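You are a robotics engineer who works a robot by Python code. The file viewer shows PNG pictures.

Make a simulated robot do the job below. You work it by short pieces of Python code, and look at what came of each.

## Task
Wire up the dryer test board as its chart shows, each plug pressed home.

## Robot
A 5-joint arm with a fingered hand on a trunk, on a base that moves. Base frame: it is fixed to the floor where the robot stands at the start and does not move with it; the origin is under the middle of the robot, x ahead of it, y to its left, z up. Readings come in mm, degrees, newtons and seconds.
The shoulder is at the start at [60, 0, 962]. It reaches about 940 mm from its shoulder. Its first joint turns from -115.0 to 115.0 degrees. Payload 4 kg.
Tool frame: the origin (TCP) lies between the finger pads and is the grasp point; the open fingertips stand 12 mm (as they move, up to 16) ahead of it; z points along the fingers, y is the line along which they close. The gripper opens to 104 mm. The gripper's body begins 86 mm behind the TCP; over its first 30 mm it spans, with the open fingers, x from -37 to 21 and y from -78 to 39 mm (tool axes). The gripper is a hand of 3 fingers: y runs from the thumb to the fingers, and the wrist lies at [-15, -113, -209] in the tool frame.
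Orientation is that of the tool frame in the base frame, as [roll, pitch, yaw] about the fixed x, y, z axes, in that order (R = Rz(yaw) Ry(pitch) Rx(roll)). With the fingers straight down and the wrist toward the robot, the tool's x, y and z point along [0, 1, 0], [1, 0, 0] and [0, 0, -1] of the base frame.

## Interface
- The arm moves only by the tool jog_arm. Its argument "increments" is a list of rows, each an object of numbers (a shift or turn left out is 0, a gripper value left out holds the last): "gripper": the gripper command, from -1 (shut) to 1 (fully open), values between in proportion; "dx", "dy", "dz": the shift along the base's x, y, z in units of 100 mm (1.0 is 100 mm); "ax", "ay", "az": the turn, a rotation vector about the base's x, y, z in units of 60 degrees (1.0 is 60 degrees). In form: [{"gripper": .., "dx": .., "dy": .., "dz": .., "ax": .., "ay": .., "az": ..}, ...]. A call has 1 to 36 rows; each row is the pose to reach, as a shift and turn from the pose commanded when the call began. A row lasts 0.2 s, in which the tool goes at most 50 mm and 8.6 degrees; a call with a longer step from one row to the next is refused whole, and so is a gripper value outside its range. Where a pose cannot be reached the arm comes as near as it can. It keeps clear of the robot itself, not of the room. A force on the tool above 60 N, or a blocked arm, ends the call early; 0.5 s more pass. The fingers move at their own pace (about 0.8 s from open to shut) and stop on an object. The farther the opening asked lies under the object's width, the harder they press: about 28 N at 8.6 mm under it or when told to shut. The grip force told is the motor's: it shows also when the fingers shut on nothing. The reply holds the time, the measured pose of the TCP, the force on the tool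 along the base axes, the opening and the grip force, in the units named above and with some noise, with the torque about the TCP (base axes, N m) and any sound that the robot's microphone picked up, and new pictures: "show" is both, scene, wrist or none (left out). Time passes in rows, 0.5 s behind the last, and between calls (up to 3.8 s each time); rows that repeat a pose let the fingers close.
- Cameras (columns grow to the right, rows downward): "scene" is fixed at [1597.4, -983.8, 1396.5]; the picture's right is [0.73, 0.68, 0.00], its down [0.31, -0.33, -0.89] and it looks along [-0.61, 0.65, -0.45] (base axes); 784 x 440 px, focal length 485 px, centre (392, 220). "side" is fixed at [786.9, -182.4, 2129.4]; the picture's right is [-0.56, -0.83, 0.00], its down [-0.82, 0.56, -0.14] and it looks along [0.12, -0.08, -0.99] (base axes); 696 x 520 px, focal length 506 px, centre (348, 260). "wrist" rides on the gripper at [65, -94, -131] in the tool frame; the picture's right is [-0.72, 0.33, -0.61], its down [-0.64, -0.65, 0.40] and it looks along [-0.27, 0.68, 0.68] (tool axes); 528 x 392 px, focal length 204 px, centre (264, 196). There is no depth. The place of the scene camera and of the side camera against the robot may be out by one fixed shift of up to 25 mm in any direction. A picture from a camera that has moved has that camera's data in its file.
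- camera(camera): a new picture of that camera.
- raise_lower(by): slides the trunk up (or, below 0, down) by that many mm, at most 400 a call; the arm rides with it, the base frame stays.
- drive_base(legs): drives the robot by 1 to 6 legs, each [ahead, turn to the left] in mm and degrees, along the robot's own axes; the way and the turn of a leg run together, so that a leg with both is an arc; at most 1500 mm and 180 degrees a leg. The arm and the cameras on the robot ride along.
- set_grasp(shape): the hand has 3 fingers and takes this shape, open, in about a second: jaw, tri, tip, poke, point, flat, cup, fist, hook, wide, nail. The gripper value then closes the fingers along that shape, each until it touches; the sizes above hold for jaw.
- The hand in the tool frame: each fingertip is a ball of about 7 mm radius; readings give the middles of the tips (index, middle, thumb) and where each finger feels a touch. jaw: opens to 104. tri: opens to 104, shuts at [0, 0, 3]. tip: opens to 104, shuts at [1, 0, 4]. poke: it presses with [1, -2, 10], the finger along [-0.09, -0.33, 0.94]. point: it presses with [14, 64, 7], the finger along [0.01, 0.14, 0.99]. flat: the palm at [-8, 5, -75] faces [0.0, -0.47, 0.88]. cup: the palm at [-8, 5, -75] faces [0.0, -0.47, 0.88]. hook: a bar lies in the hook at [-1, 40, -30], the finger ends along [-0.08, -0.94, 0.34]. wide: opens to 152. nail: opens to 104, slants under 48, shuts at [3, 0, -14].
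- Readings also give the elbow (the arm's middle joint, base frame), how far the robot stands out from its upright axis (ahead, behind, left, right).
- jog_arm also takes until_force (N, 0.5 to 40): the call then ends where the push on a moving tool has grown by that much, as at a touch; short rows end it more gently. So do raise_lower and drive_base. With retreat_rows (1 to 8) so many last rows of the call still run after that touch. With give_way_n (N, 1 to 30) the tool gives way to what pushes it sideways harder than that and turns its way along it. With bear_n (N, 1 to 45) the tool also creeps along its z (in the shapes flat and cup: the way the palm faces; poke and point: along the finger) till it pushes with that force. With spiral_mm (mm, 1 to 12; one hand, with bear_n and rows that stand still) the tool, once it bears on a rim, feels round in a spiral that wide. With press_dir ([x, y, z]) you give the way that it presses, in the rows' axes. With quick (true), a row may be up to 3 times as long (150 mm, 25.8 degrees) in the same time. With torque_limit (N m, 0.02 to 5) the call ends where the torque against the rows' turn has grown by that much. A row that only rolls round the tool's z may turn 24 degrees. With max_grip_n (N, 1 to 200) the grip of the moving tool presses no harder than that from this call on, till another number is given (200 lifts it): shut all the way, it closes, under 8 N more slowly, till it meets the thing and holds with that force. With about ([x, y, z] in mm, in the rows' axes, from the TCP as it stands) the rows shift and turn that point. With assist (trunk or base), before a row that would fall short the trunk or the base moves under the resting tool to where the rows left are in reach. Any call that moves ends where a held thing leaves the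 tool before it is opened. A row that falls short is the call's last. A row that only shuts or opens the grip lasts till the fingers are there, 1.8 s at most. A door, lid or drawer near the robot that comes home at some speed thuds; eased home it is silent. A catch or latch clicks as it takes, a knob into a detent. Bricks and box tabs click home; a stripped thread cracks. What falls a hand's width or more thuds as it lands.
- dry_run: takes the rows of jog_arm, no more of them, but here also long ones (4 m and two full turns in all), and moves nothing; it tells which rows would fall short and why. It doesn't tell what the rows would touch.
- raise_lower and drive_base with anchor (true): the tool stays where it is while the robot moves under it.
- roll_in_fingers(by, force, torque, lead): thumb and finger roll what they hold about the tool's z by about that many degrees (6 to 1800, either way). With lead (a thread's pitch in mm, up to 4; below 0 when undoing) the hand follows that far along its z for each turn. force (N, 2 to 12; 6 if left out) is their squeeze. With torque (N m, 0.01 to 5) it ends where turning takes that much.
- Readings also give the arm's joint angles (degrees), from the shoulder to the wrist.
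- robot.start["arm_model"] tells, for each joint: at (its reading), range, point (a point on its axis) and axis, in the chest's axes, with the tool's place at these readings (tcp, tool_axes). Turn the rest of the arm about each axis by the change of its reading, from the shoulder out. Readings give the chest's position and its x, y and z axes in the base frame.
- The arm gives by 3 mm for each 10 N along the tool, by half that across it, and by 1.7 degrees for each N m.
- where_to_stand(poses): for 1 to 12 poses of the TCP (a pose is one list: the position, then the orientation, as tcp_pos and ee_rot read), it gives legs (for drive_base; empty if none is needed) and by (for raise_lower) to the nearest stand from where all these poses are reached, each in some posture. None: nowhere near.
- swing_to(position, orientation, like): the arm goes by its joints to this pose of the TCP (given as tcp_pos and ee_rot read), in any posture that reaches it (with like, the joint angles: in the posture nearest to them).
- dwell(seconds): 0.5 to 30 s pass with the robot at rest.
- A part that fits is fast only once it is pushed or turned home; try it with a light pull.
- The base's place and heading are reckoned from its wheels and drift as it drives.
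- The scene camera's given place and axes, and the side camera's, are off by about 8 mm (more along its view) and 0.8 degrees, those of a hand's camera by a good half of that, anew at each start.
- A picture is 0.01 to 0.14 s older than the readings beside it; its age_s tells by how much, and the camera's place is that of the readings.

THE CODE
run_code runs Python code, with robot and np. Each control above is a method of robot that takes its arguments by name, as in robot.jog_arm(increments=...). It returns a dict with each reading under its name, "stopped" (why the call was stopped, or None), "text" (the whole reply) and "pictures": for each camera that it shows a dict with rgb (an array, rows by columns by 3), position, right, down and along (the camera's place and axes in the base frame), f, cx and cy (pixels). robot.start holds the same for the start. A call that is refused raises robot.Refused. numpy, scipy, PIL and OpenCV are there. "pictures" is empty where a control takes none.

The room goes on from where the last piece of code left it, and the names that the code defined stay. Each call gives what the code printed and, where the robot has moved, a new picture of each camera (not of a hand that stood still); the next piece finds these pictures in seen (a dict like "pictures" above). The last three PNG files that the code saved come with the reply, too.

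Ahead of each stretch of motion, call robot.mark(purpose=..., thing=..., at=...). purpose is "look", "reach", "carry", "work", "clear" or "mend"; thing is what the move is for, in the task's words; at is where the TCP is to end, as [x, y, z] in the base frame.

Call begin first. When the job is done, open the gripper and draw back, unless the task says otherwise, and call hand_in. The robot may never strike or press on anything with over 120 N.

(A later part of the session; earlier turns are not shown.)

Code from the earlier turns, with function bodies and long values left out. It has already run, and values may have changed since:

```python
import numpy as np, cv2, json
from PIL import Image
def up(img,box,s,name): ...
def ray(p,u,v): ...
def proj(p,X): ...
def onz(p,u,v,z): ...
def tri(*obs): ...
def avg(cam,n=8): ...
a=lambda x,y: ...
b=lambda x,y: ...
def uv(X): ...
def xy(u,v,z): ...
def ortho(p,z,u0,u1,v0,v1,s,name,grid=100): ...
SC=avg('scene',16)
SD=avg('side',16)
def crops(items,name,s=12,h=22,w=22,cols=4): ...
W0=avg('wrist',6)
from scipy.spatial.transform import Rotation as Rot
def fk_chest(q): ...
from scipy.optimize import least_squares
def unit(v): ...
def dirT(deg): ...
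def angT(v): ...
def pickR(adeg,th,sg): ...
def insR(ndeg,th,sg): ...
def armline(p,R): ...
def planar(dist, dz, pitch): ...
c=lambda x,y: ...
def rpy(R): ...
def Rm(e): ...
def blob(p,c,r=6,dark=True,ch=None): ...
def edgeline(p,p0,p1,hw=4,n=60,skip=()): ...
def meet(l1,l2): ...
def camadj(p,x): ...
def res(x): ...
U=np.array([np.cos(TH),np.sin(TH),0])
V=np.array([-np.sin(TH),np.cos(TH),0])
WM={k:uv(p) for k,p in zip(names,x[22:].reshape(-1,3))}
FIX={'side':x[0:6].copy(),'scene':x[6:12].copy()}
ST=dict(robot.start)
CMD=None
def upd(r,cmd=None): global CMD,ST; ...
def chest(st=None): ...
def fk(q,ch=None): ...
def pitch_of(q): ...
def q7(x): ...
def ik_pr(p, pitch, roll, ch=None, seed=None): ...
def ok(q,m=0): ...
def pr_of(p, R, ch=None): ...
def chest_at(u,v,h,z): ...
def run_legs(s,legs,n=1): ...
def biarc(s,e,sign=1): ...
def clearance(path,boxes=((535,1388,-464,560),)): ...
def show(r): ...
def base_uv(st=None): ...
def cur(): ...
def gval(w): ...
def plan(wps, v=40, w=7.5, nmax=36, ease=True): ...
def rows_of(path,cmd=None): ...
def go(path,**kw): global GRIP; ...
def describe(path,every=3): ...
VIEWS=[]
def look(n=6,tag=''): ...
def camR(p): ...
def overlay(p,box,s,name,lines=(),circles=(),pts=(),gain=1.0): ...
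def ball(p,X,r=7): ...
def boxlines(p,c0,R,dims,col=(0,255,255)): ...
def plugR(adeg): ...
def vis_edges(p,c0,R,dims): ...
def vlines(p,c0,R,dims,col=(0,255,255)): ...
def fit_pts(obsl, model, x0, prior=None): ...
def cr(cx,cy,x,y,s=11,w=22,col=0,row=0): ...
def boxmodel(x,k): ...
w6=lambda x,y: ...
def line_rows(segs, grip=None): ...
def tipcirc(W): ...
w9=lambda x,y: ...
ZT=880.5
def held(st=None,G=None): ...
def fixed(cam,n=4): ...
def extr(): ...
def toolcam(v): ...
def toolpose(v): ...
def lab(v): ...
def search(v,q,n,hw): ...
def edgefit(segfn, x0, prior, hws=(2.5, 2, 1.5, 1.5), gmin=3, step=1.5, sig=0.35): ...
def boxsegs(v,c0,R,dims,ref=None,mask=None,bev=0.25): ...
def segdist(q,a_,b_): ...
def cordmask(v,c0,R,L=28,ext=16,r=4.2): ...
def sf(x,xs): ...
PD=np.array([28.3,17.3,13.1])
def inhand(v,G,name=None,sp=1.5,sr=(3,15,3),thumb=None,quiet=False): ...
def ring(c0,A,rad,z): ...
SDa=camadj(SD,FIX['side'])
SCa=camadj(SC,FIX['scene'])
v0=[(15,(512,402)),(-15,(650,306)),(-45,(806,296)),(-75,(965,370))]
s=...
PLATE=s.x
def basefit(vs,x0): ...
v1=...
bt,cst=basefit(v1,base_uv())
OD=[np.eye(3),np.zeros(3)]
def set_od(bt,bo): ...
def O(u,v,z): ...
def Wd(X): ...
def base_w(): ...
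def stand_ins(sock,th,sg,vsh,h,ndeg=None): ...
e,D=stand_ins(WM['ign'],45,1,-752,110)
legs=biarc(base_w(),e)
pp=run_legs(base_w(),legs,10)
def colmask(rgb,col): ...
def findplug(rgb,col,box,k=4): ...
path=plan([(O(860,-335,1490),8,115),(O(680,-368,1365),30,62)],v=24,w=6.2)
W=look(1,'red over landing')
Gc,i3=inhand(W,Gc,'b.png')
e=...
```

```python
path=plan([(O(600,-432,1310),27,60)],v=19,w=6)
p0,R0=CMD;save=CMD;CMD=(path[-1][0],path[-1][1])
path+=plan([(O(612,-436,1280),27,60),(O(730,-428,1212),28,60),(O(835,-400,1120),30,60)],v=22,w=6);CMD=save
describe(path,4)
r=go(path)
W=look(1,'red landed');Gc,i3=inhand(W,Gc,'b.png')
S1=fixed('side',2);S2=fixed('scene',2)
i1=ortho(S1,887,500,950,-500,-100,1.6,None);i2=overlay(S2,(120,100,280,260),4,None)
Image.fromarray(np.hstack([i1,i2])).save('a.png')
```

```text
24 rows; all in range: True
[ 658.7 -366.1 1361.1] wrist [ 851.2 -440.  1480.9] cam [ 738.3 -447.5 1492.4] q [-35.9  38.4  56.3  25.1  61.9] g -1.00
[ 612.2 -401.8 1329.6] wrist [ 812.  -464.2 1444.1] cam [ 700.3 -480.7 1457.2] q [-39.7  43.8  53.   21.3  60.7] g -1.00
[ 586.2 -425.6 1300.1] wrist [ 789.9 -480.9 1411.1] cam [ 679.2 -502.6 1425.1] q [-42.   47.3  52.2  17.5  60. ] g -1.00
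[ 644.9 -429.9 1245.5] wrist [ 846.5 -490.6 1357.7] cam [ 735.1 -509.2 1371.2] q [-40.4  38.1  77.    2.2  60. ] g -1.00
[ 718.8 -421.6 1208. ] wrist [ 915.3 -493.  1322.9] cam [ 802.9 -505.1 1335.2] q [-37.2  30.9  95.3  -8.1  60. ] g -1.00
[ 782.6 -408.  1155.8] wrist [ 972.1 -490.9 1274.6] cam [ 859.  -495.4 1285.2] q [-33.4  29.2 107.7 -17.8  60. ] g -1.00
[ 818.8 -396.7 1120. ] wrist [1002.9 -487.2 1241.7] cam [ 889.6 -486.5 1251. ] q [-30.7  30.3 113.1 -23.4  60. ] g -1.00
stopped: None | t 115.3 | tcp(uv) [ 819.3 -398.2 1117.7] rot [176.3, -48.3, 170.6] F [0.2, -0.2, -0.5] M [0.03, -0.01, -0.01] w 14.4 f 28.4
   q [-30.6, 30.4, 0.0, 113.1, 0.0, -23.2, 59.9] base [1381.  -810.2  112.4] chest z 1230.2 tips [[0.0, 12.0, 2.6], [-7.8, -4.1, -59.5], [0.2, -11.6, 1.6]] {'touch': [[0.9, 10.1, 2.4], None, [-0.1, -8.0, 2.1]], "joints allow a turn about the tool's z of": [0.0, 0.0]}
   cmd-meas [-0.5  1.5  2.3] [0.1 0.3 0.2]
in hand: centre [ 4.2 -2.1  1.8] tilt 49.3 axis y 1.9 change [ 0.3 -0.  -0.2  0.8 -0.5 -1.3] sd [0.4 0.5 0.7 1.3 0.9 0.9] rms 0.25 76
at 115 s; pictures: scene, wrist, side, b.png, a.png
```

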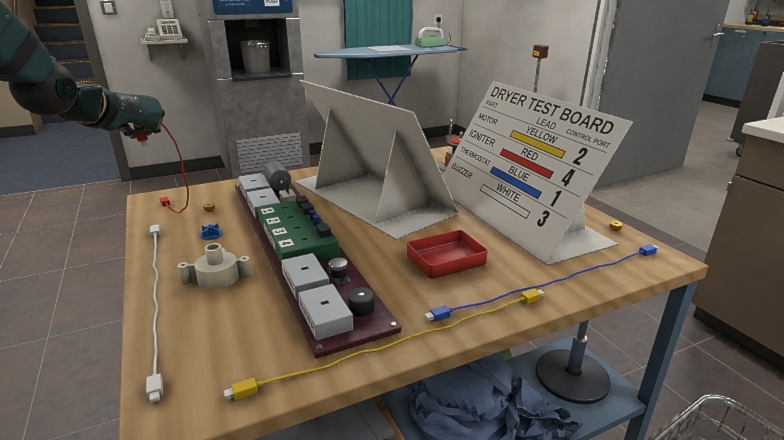

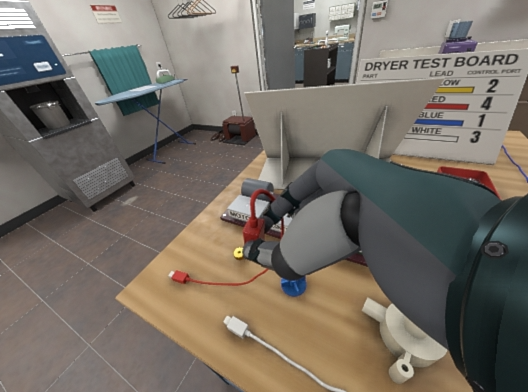

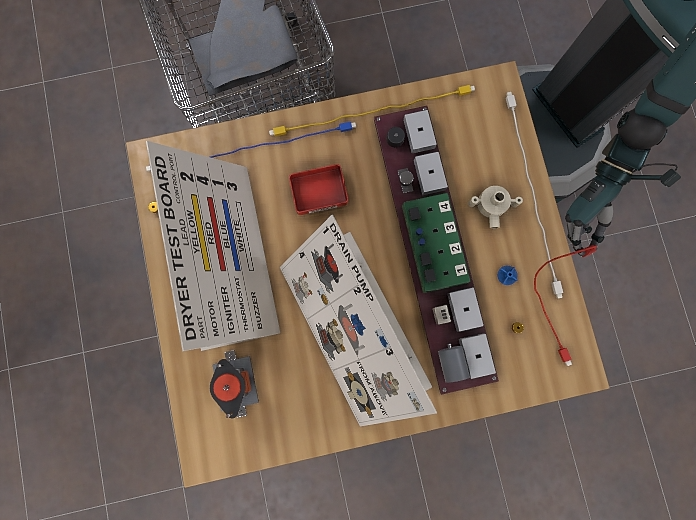

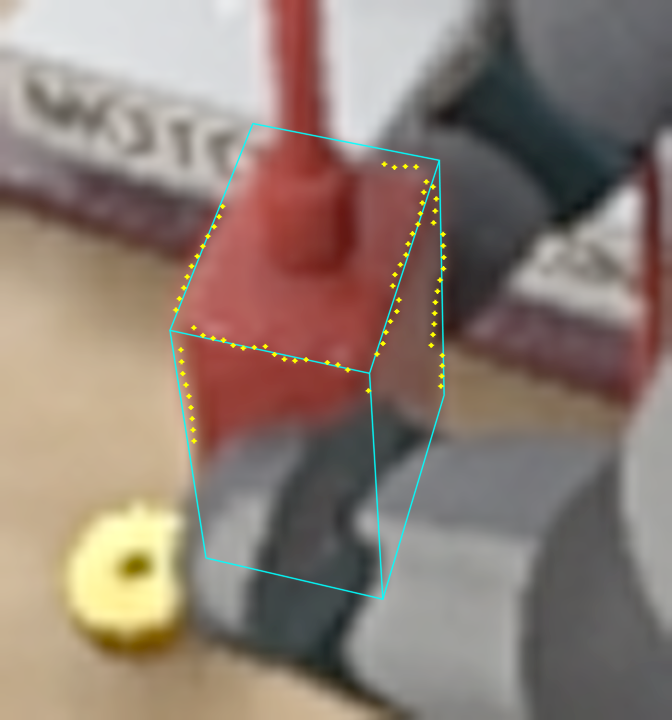

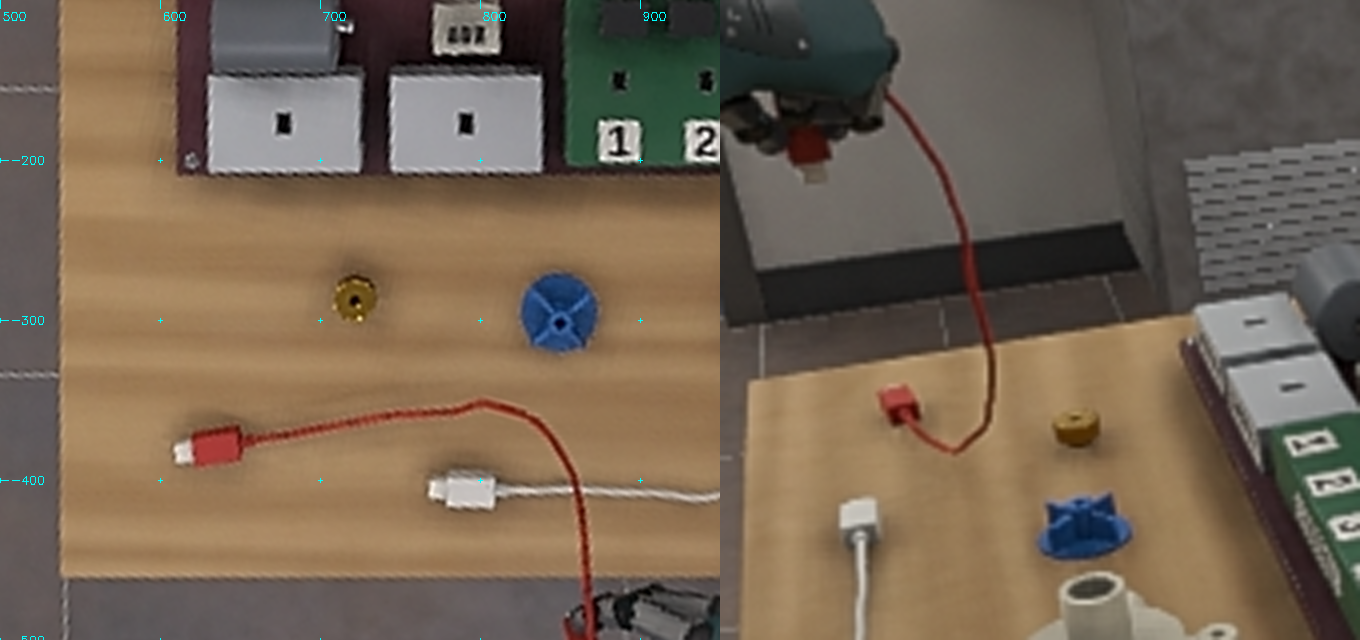

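```python
def rectsegs(v,u0,u1,v0,v1,z,f=xy,mask=None):
    P=[f(u0,v0,z),f(u1,v0,z),f(u1,v1,z),f(u0,v1,z)];return [(v,P[i],P[(i+1)%4],mask) for i in range(4)]
BOX={}
for k in ('motor','ign','thermo','buzz'):
    c_=WM[k];s=edgefit(lambda x,xs:rectsegs(SDa,*x,c_[2])+rectsegs(SCa,*x,c_[2]),[c_[0]-46,c_[0]+46,c_[1]-30,c_[1]+30],lambda x:x*0,hws=(1.5,1,1));BOX[k]=s.x;print(k,s.x,s.x-[c_[0],c_[0],c_[1],c_[1]],s.rms)
i1=ortho(SDa,WM['p1'][2],830,1100,-220,-60,4,None,20);Image.fromarray(i1).save('a.png')
HAND=np.array([(243,226),(252,188),(272,186),(322,148),(360,146),(430,176),(500,198),(528,192),(528,392),(455,392),(440,340),(395,300),(358,258),(300,284),(272,279),(244,262)],np.float32)
handmask=lambda q,X: cv2.pointPolygonTest(HAND,(float(q[0]),float(q[1])),True)>-3
def od_with(x):
    c0=chest()[0]*[1,1,0];R=Rot.from_rotvec([0,0,np.radians(x[2])]).as_matrix();piv=O(x[-2],x[-1],0) if False else PIV
    return R@OD[0],R@(OD[1]-piv)+piv+xy(x[0],x[1],0)
def localize(v,segs,hws=(6,4,2,1.5),sp=(20,20,1.5),sz=1.0,srot=.25,apply=True,name='c.png',box=(0,0,528,392),sc=3,extra=None):
    global PIV
    PIV=toolpose(v)[0]*[1,1,0]
    def mk(x):
        R,t=od_with(x);vv=camadj(v,np.r_[0,0,x[3],x[4:7]]);vv['lab']=lab(v)
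        mk_=(lambda q,X:handmask(q,X) or extra(q)) if extra else handmask
        return [(vv,R@xy(*A_)+t,R@xy(*B_)+t,mk_) for A_,B_ in segs]
    s=edgefit(lambda x,xs:mk(x),np.zeros(7),lambda x:np.r_[x[:3]/sp,x[3]/sz,x[4:7]/srot],hws=hws,step=2)
    L=[(proj(vv,A_),proj(vv,B_),(0,255,255)) for vv,A_,B_,_ in mk(s.x) if min((A_-vv['position'])@vv['along'],(B_-vv['position'])@vv['along'])>20]
    if name: overlay(v,box,sc,name,L,pts=[(m[2],(255,0,255)) for m in s.M])
    print('localize',np.round(s.x,2).tolist(),'sd',np.round(s.sd[:4],2).tolist(),'rms %.2f'%s.rms,len(s.M))
    if apply: OD[0],OD[1]=od_with(s.x)
    return s
print(Wd(onz(W,116.5,298,ZT)),WM['c2'],Wd(onz(W,246,92,1147)),Wd(onz(W,438,78,1147)),Wd(onz(W,235.5,326,ZT+13)))
```

```text
motor [ 635.   728.1 -197.8 -139.9] [-45.9  47.2 -29.5  28.4] 0.23581643238700167
ign [ 745.5  837.9 -197.8 -139.2] [-45.8  46.6 -29.5  29.1] 0.21705670871996502
thermo [1087.2 1179.8 -197.6 -139.1] [-45.7  46.8 -29.3  29.1] 0.18911949454396446
buzz [1197.9 1290.2 -197.6 -139.3] [-45.5  46.7 -29.4  28.9] 0.22256631868670873
[ 524.8 -492.2  880.5] [ 535.7 -463.5  880.6] [ 596.   -54.9 1147. ] [ 965.4   50.7 1147. ] [ 770.6 -423.7  893.5]
at 115 s; pictures: a.png
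```

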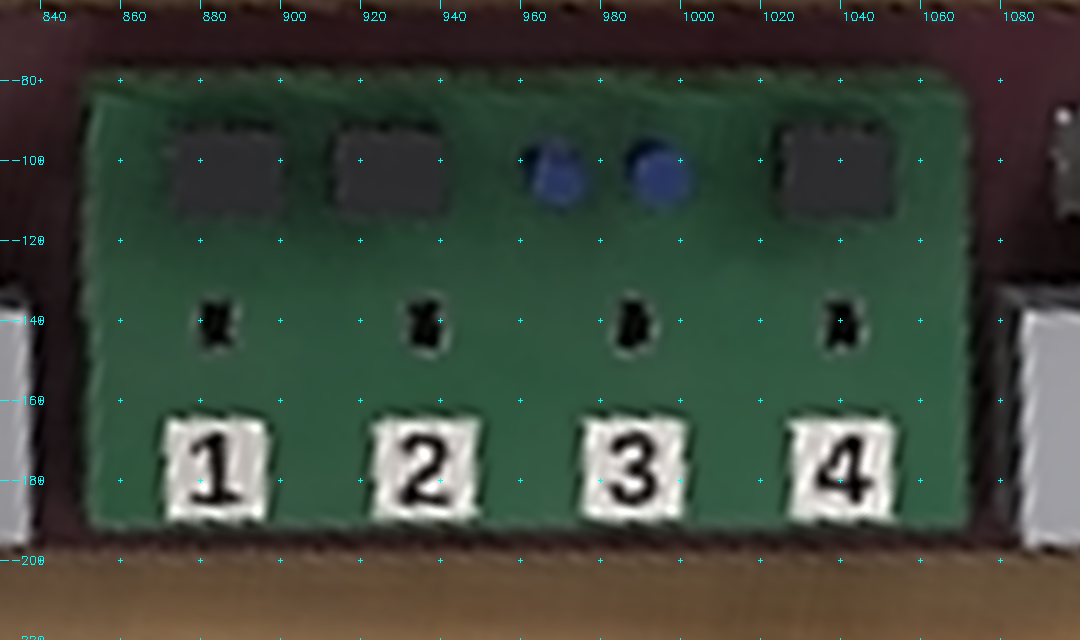

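```python
def rect(u0,u1,v0,v1,z): P=[(u0,v0,z),(u1,v0,z),(u1,v1,z),(u0,v1,z)];return [(P[i],P[(i+1)%4]) for i in range(4)]
BX={k:rect(WM[k][0]-46,WM[k][0]+46,WM[k][1]-29,WM[k][1]+29,WM[k][2]) for k in ('motor','ign','thermo','buzz')}
LB={k:rect(WM[k][0]-12.6,WM[k][0]+12.6,-190,-164.8,WM[k][2]) for k in ('p1','p2','p3','p4')}
def chop(A_,B_,n): A_=np.array(A_,float);B_=np.array(B_,float);return [(A_+(B_-A_)*i/n,A_+(B_-A_)*(i+1)/n) for i in range(n)]
T_front=chop((536.5,-463,ZT-.7),(1387,-463,ZT-.7),6);T_left=chop((536.3,-463,ZT-.7),(536.3,559,ZT-.7),6);T_right=chop((1387.4,-463,ZT-.7),(1387.4,559,ZT-.7),6)
CH=[(WM['chartTL'],WM['chartTR'])]
def coarse(v,pts):
    global PIV
    PIV=toolpose(v)[0]*[1,1,0]
    def f(x):
        R,t=od_with(x);return np.r_[np.concatenate([proj(v,R@xy(*X)+t)-np.array(q) for X,q in pts]),x[2]/2]
    s=least_squares(f,np.zeros(3));OD[0],OD[1]=od_with(s.x);print('coarse',s.x,s.cost)
coarse(W,[(WM['c2'],(116.5,298)),(WM['chartTL'],(357,56)),((792,-406,893.5),(235.5,326))])
s=localize(W,T_front[:2]+T_left[:1]+CH+[((536.3,20,ZT),(536.3,120,ZT))]+BX['motor'][3:],hws=(4,2,1.5));print(base_w())
```

```text
coarse [-21.1 -11.6   3.8] 9.88476433747284
localize [3.53, -3.75, -0.98, 2.4, 0.12, -0.43, 0.03] sd [1.39, 0.49, 0.25, 0.76] rms 0.24 164
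[1403.3 -814.9  110.7]
at 115 s; pictures: c.png
```

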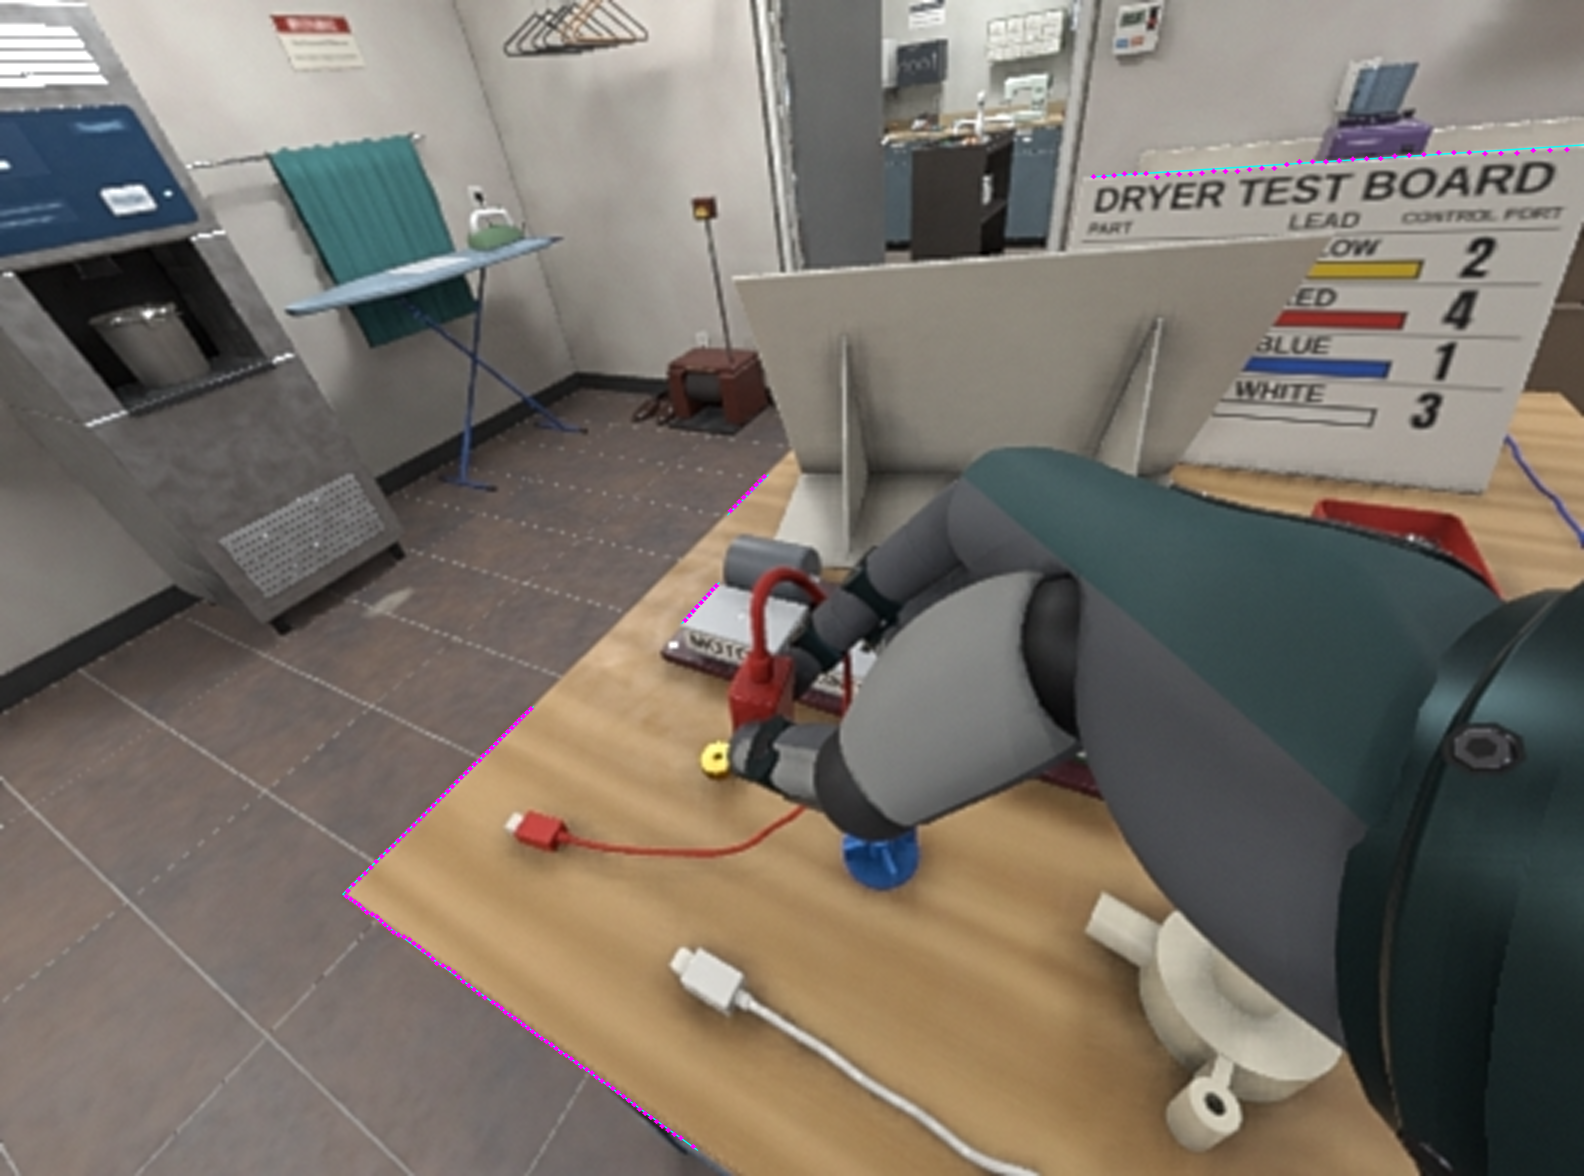

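```python
TIP=10.5
def ins_pose(k,G,h,seed=None,off=(0,0),lean=(0,0)):
    # plug upright, its tip end h above socket k; returns p, pitch, roll, yaw error
    S=O(WM[k][0]+off[0],WM[k][1]+off[1],WM[k][2]+h);tipT=G[0]+G[1][:,0]*(PD[0]/2+TIP);ch=chest()
    def pose(x):
        q=ik_pr(x[:3],x[3],x[4],ch)
        if q is None: raise ValueError('out of reach')
        return fk(q,ch)[1]
    def f(x):
        R=pose(x);a_=OD[0].T@(R@G[1][:,0]);return np.r_[x[:3]+R@tipT-S,100*(a_@U-np.radians(lean[0])),100*(a_@V-np.radians(lean[1]))]
    ro0=60 if G[1][0,0]<0 else -60
    s=least_squares(f,np.r_[S+[0,0,28],35,ro0]);x=s.x;R=pose(x);wv=OD[0].T@(R@G[1][:,1])
    return x[:3],x[3],x[4],(angT(wv)+45)%180-135 if False else ((angT(wv)%180)-90)
p,pi,ro,ye=ins_pose('ign',Gc,30);print(Wd(p),pi,ro,'yaw err',ye,ik_pr(p,pi,ro))
for pp,a1,a2 in [(O(840,-330,1090),50,72),(O(840,-330,1090),52,85),(O(820,-230,1030),48,76)]:
    R=fk(ik_pr(pp,a1,a2))[1];print(a1,a2,np.round(uv(-R@Gc[1][:,0]),2).tolist())
path=plan([(O(845,-325,1095),50,80),(O(820,-225,1035),50,78),(p+[0,0,15],pi+3,ro+3),(p,pi,ro)],v=20,w=5)
describe(path)
r=go(path)
W=look(3,'red over ign');Gc,i3=inhand(W,Gc)
s=localize(W,BX['motor']+BX['ign']+LB['p1']+LB['p2']+T_front[:1]+T_left[:2],hws=(4,2,1.5),sp=(5,5,.5))
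```

```text
[ 795.6 -166.2  977. ] 38.722930014251254 56.629111155762985 yaw err 4.662226996361468 [-21.5  73.4   0.   49.6   0.    5.7  56.6]
50 72 [-0.0, 0.27, 0.96]
52 85 [0.12, 0.38, 0.92]
48 76 [0.09, 0.27, 0.96]
19 rows; all in range: True
[ 818.7 -394.2 1119.4] wrist [1000.1 -483.3 1246. ] cam [ 886.8 -480.1 1254.3] q [-30.5  30.3 112.1 -20.8  61.7] g -1.00
[ 816.5 -375.2 1112.7] wrist [ 979.8 -455.3 1267.1] cam [ 867.6 -436.7 1267.1] q [-29.4  31.9 104.5  -4.7  71.9] g -1.00
[ 808.8 -336.  1094.8] wrist [ 953.5 -409.8 1269.5] cam [ 845.1 -376.8 1259.8] q [-27.3  38.3  92.7   9.1  80. ] g -1.00
[ 796.4 -285.4 1066.1] wrist [ 937.7 -364.8 1241.1] cam [ 830.5 -328.2 1231.1] q [-24.9  47.   81.8  11.2  79.4] g -1.00
[ 781.  -237.2 1034.9] wrist [ 919.3 -320.5 1210.5] cam [ 812.8 -282.3 1199.8] q [-23.1  57.1  67.8  15.1  78. ] g -1.00
[ 760.4 -190.6 1009.1] wrist [ 902.4 -282.  1177.6] cam [ 792.4 -255.4 1167.3] q [-21.7  68.6  50.9  16.2  66.9] g -1.00
[ 755.  -179.2  977. ] wrist [ 906.5 -282.3 1129.6] cam [ 794.2 -267.1 1121.8] q [-21.5  73.4  49.6   5.7  56.6] g -1.00
[ 755.  -179.2  977. ] wrist [ 906.5 -282.3 1129.6] cam [ 794.2 -267.1 1121.8] q [-21.5  73.4  49.6   5.7  56.6] g -1.00
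stopped: None | t 119.7 | tcp(uv) [ 756.1 -179.6  975.1] rot [-177.2, -40.4, 158.8] F [0.4, 0.4, -0.6] M [-0.01, 0.02, -0.01] w 14.4 f 27.9
   q [-21.3, 73.4, 0.0, 49.8, 0.0, 5.8, 56.5] base [1381.1 -810.1  112.4] chest z 1230.2 tips [[0.0, 12.0, 2.6], [-7.8, -4.1, -59.5], [0.2, -11.6, 1.6]] {'touch': [[1.0, 9.9, 2.5], None, [-0.4, -8.4, 2.1]], "joints allow a turn about the tool's z of": [0.0, 0.0]}
   cmd-meas [-1.1  0.4  1.9] [0.2 0.2 0.1]
in hand: centre [ 4.  -2.1  2.3] tilt 48.8 axis y 1.1 change [-0.2  0.   0.5 -0.8 -0.4  2.2] sd [0.3 0.6 0.6 1.2 0.8 0.8] rms 0.25 77
localize [1.03, 2.63, 0.35, 6.11, 0.32, -0.74, -0.08] sd [0.38, 0.33, 0.22, 0.16] rms 0.31 337
at 120 s; pictures: scene, wrist, side, c.png
```

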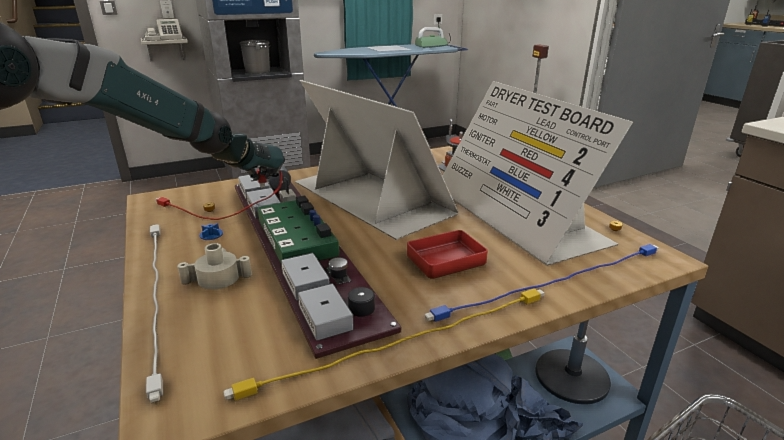

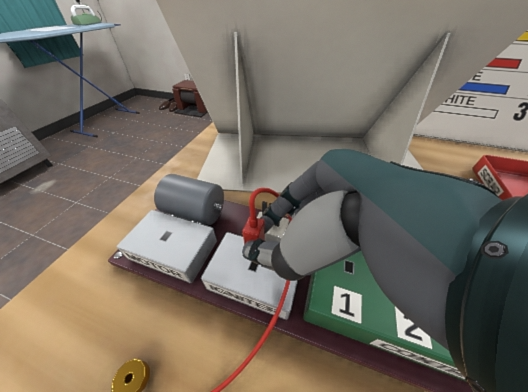

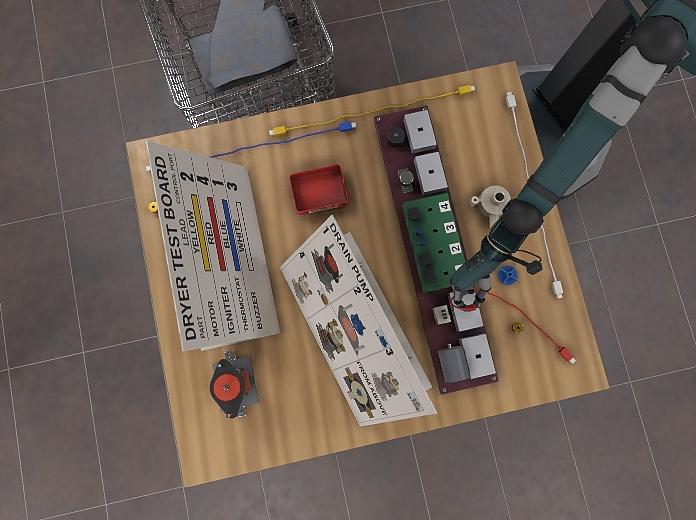

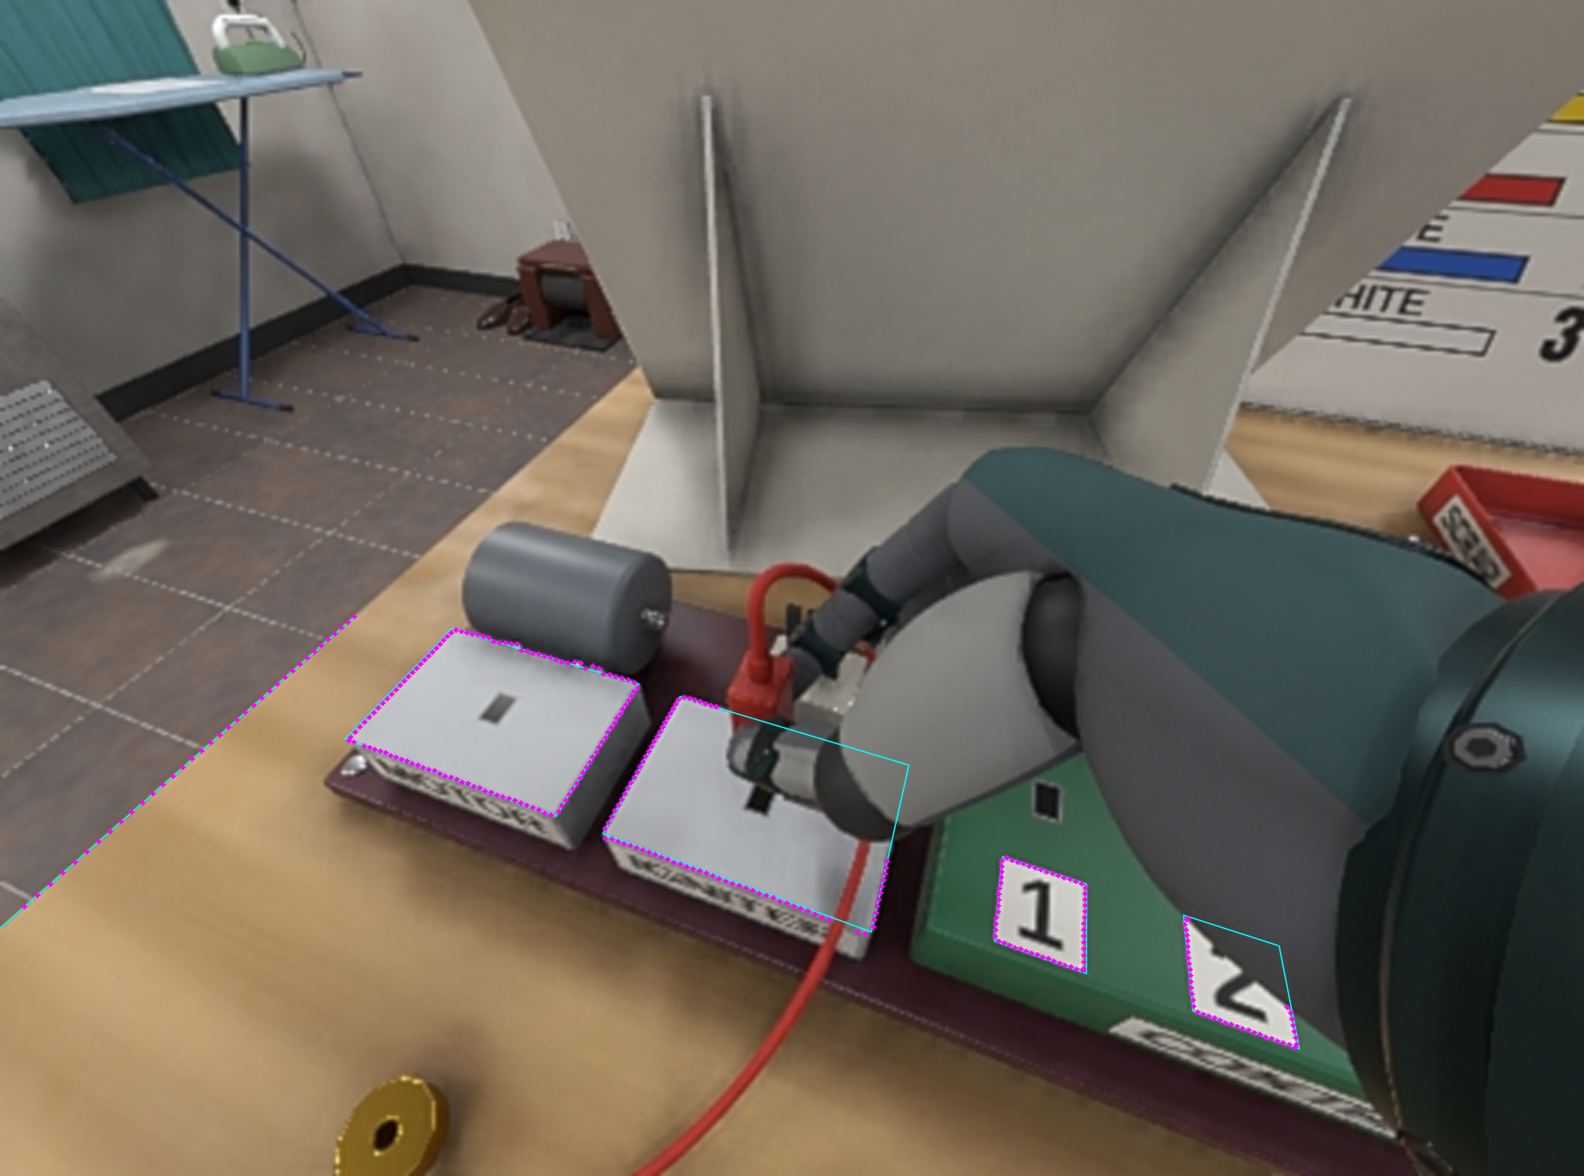

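```python
S1=fixed('side',6);S2=fixed('scene',6);sl=s
def heldW(v,G,s):
    # held plug in table axes, by the wrist camera's own fit (s: its last localize)
    vv=camadj(v,np.r_[0,0,s.x[3],s.x[4:7]]);p,R=toolpose(vv);return OD[0].T@(p+R@G[0]-OD[1]),OD[0].T@R@G[1]
c_,R_=heldW(W,Gc,sl);tipc=c_+R_[:,0]*(PD[0]/2+TIP/2);print('centre',uv(c_),'tip end',uv(c_+R_[:,0]*(PD[0]/2+TIP)),'axis',np.round(uv(R_[:,0]),3).tolist(),'w',angT(R_[:,1]))
def both(c_,R_,name,s1=14,s2=14,hw=28):
    tipc=c_+R_[:,0]*(PD[0]/2+TIP/2);ims=[]
    for S in (S1,S2):
        q=proj(S,c_).round();ims.append(np.vstack([overlay(S,(*(q-hw),*(q+hw)),s1,None,L,gain=1.5) for L in ([],vlines(S,c_,R_,PD)+vlines(S,tipc,R_,(TIP,11.5,6),(255,255,0)))]))
    Image.fromarray(np.hstack(ims)).save(name)
both(c_,R_,'a.png',12,12)
overlay(W,(140,190,380,340),6,'b.png',gain=1.2);
```

```text
centre [ 794.1 -169.8  983.3] tip end [ 794.7 -169.9  958.6] axis [0.024, -0.007, -1.0] w 91.99718397377158
at 120 s; pictures: a.png, b.png
```

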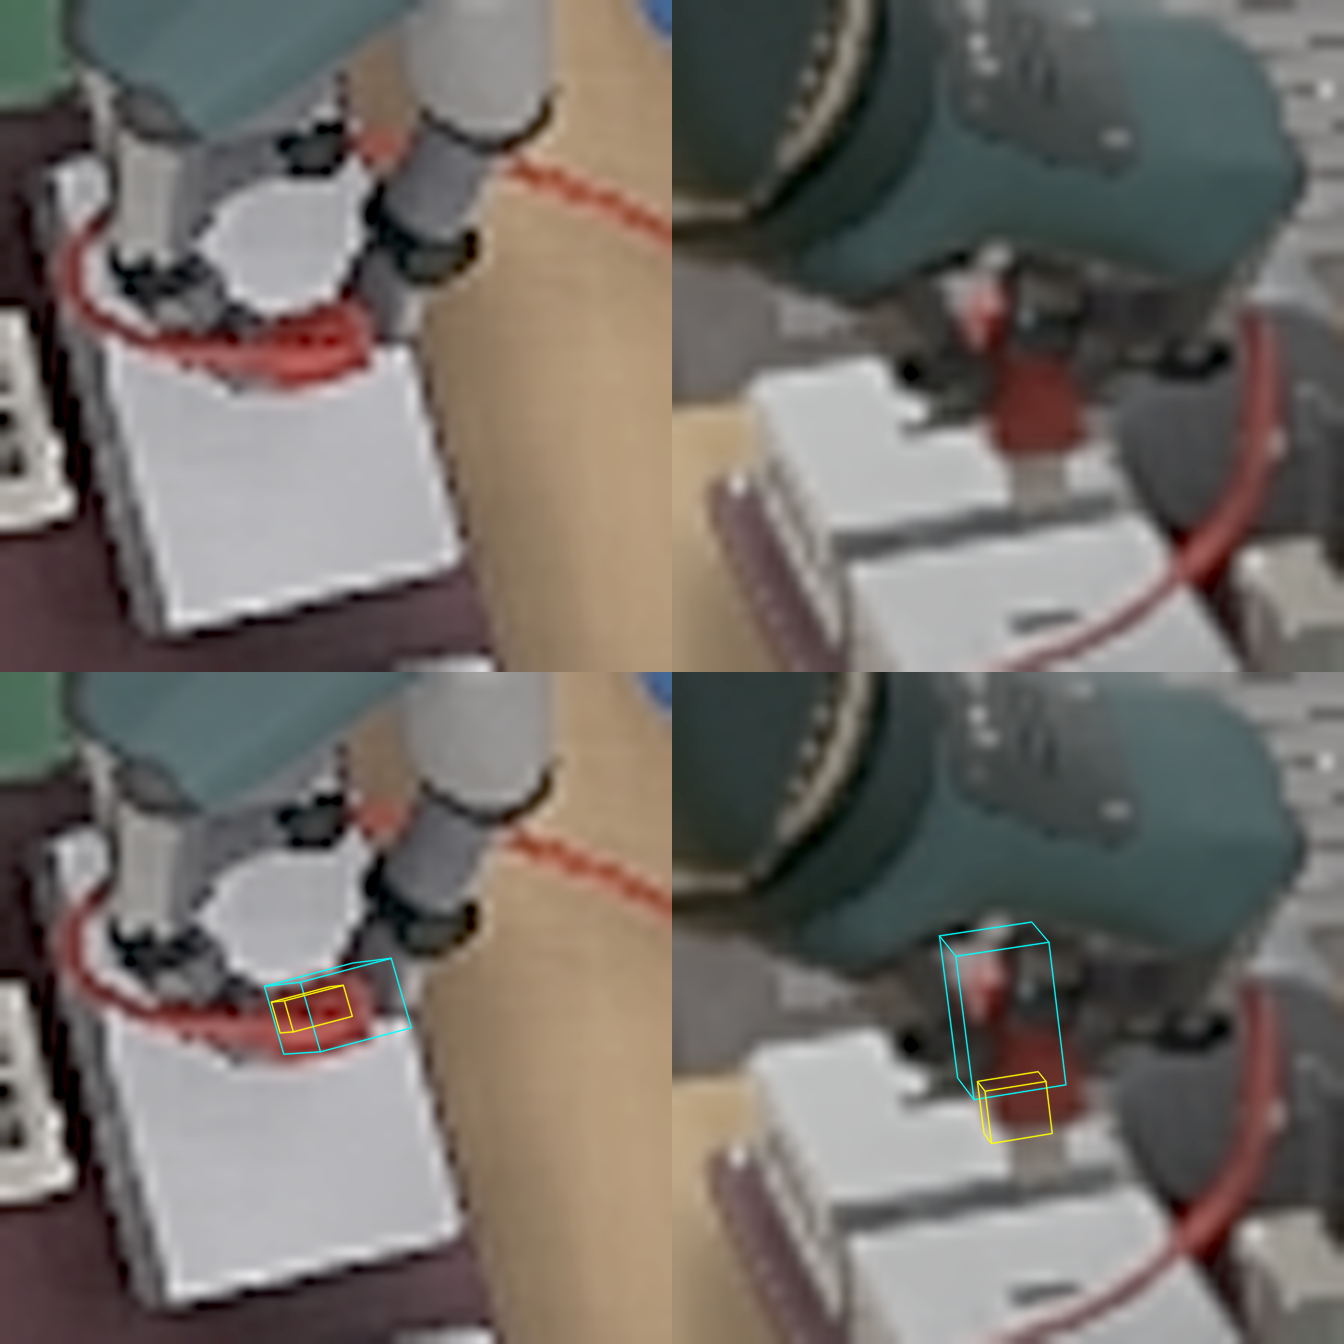

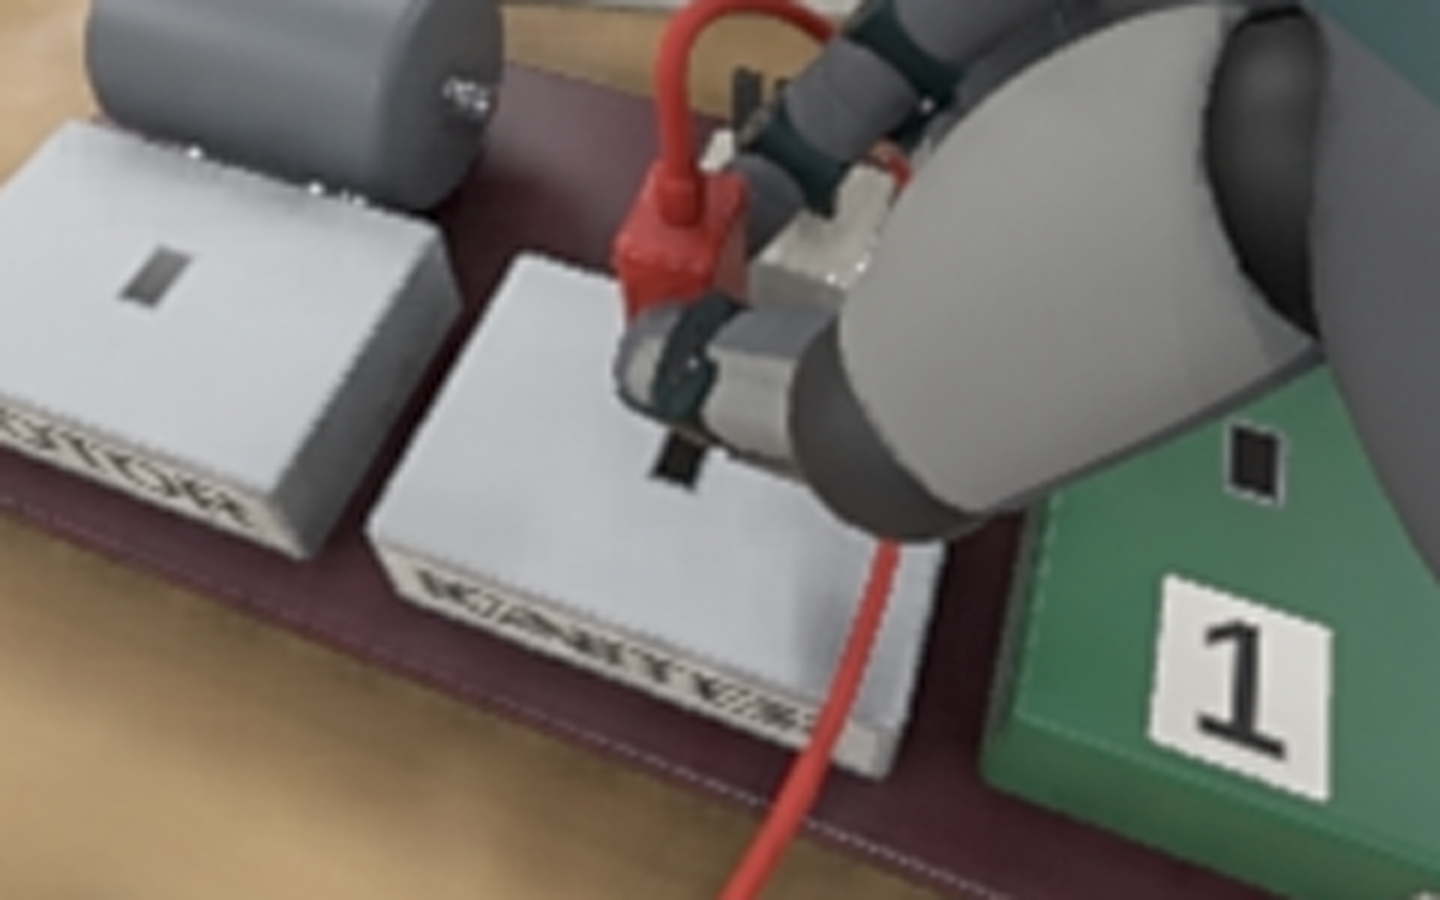

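```python
VW={v['tag']:v for v in VIEWS}
W0['st']=robot.start
def circ_pts(v,c0,r,angs,hw=2):
    out=[]
    for t in np.radians(angs):
        n=np.array([np.cos(t),np.sin(t)]);e=search(v,c0+r*n,n,hw)
        if e and e[1]>3: out.append(c0+(r+e[0])*n)
    return np.array(out)
ims=[];TIPOBS=[]
for v in (W0,VW['red pre'],VW['red touch']):
    tv=toolcam(v);c0,r0=ball(tv,np.array(v['st']['fingertips'][0]))
    P=circ_pts(v,c0,r0,np.arange(60,230,12));s=least_squares(lambda x:np.linalg.norm(P-x[:2],axis=1)-x[2],[*c0,r0],loss='soft_l1',f_scale=.2);print(c0,r0,s.x)
    ims.append(overlay(v,(*(c0.round()-20),*(c0.round()+20)),12,None,circles=[(s.x[:2],s.x[2],(0,255,0))],pts=[(q,(255,0,0)) for q in P],gain=1.8))
Image.fromarray(np.hstack(ims)).save('a.png')
s=localize(W,BX['motor']+BX['ign']+LB['p1']+LB['p2']+T_front[:1]+T_left[:2],hws=(2,1.5),sp=(5,5,.5),sz=20,srot=1,apply=False,name=None)
s=localize(W,BX['motor']+BX['ign']+LB['p1']+LB['p2'],hws=(2,1.5),sp=(5,5,.5),sz=20,srot=1,apply=False,name=None)
s=localize(VW['red landed'],T_front[:2]+T_left[:1]+CH+[((536.3,20,ZT),(536.3,120,ZT))]+BX['motor'][3:],hws=(3,2,1.5),sp=(5,5,.5),sz=20,srot=1,apply=False,name=None)
i1=overlay(S2,(250,178,285,203),30,None,gain=1.4);Image.fromarray(i1).save('b.png')
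```

```text
[273.2 188.3] 6.786355150678342 [272.6 190.4   6.9]
[267.5 211.9] 7.338830154825688 [267.2 213.6   7.5]
[267.6 216. ] 7.4714450037417794 [267.8 216.2   8. ]
localize [-0.54, 0.42, -0.04, -0.49, 0.39, 0.09, 0.12] sd [0.71, 0.46, 0.44, 0.24] rms 0.27 136
localize [-5.44, 0.37, -0.14, -0.83, 0.87, 1.09, 0.23] sd [0.75, 0.98, 0.44, 0.44] rms 0.32 123
localize [-2.86, -5.34, -0.18, 6.78, -0.26, -0.58, 0.26] sd [1.57, 0.8, 0.44, 1.09] rms 0.22 164
at 120 s; pictures: a.png, b.png
```

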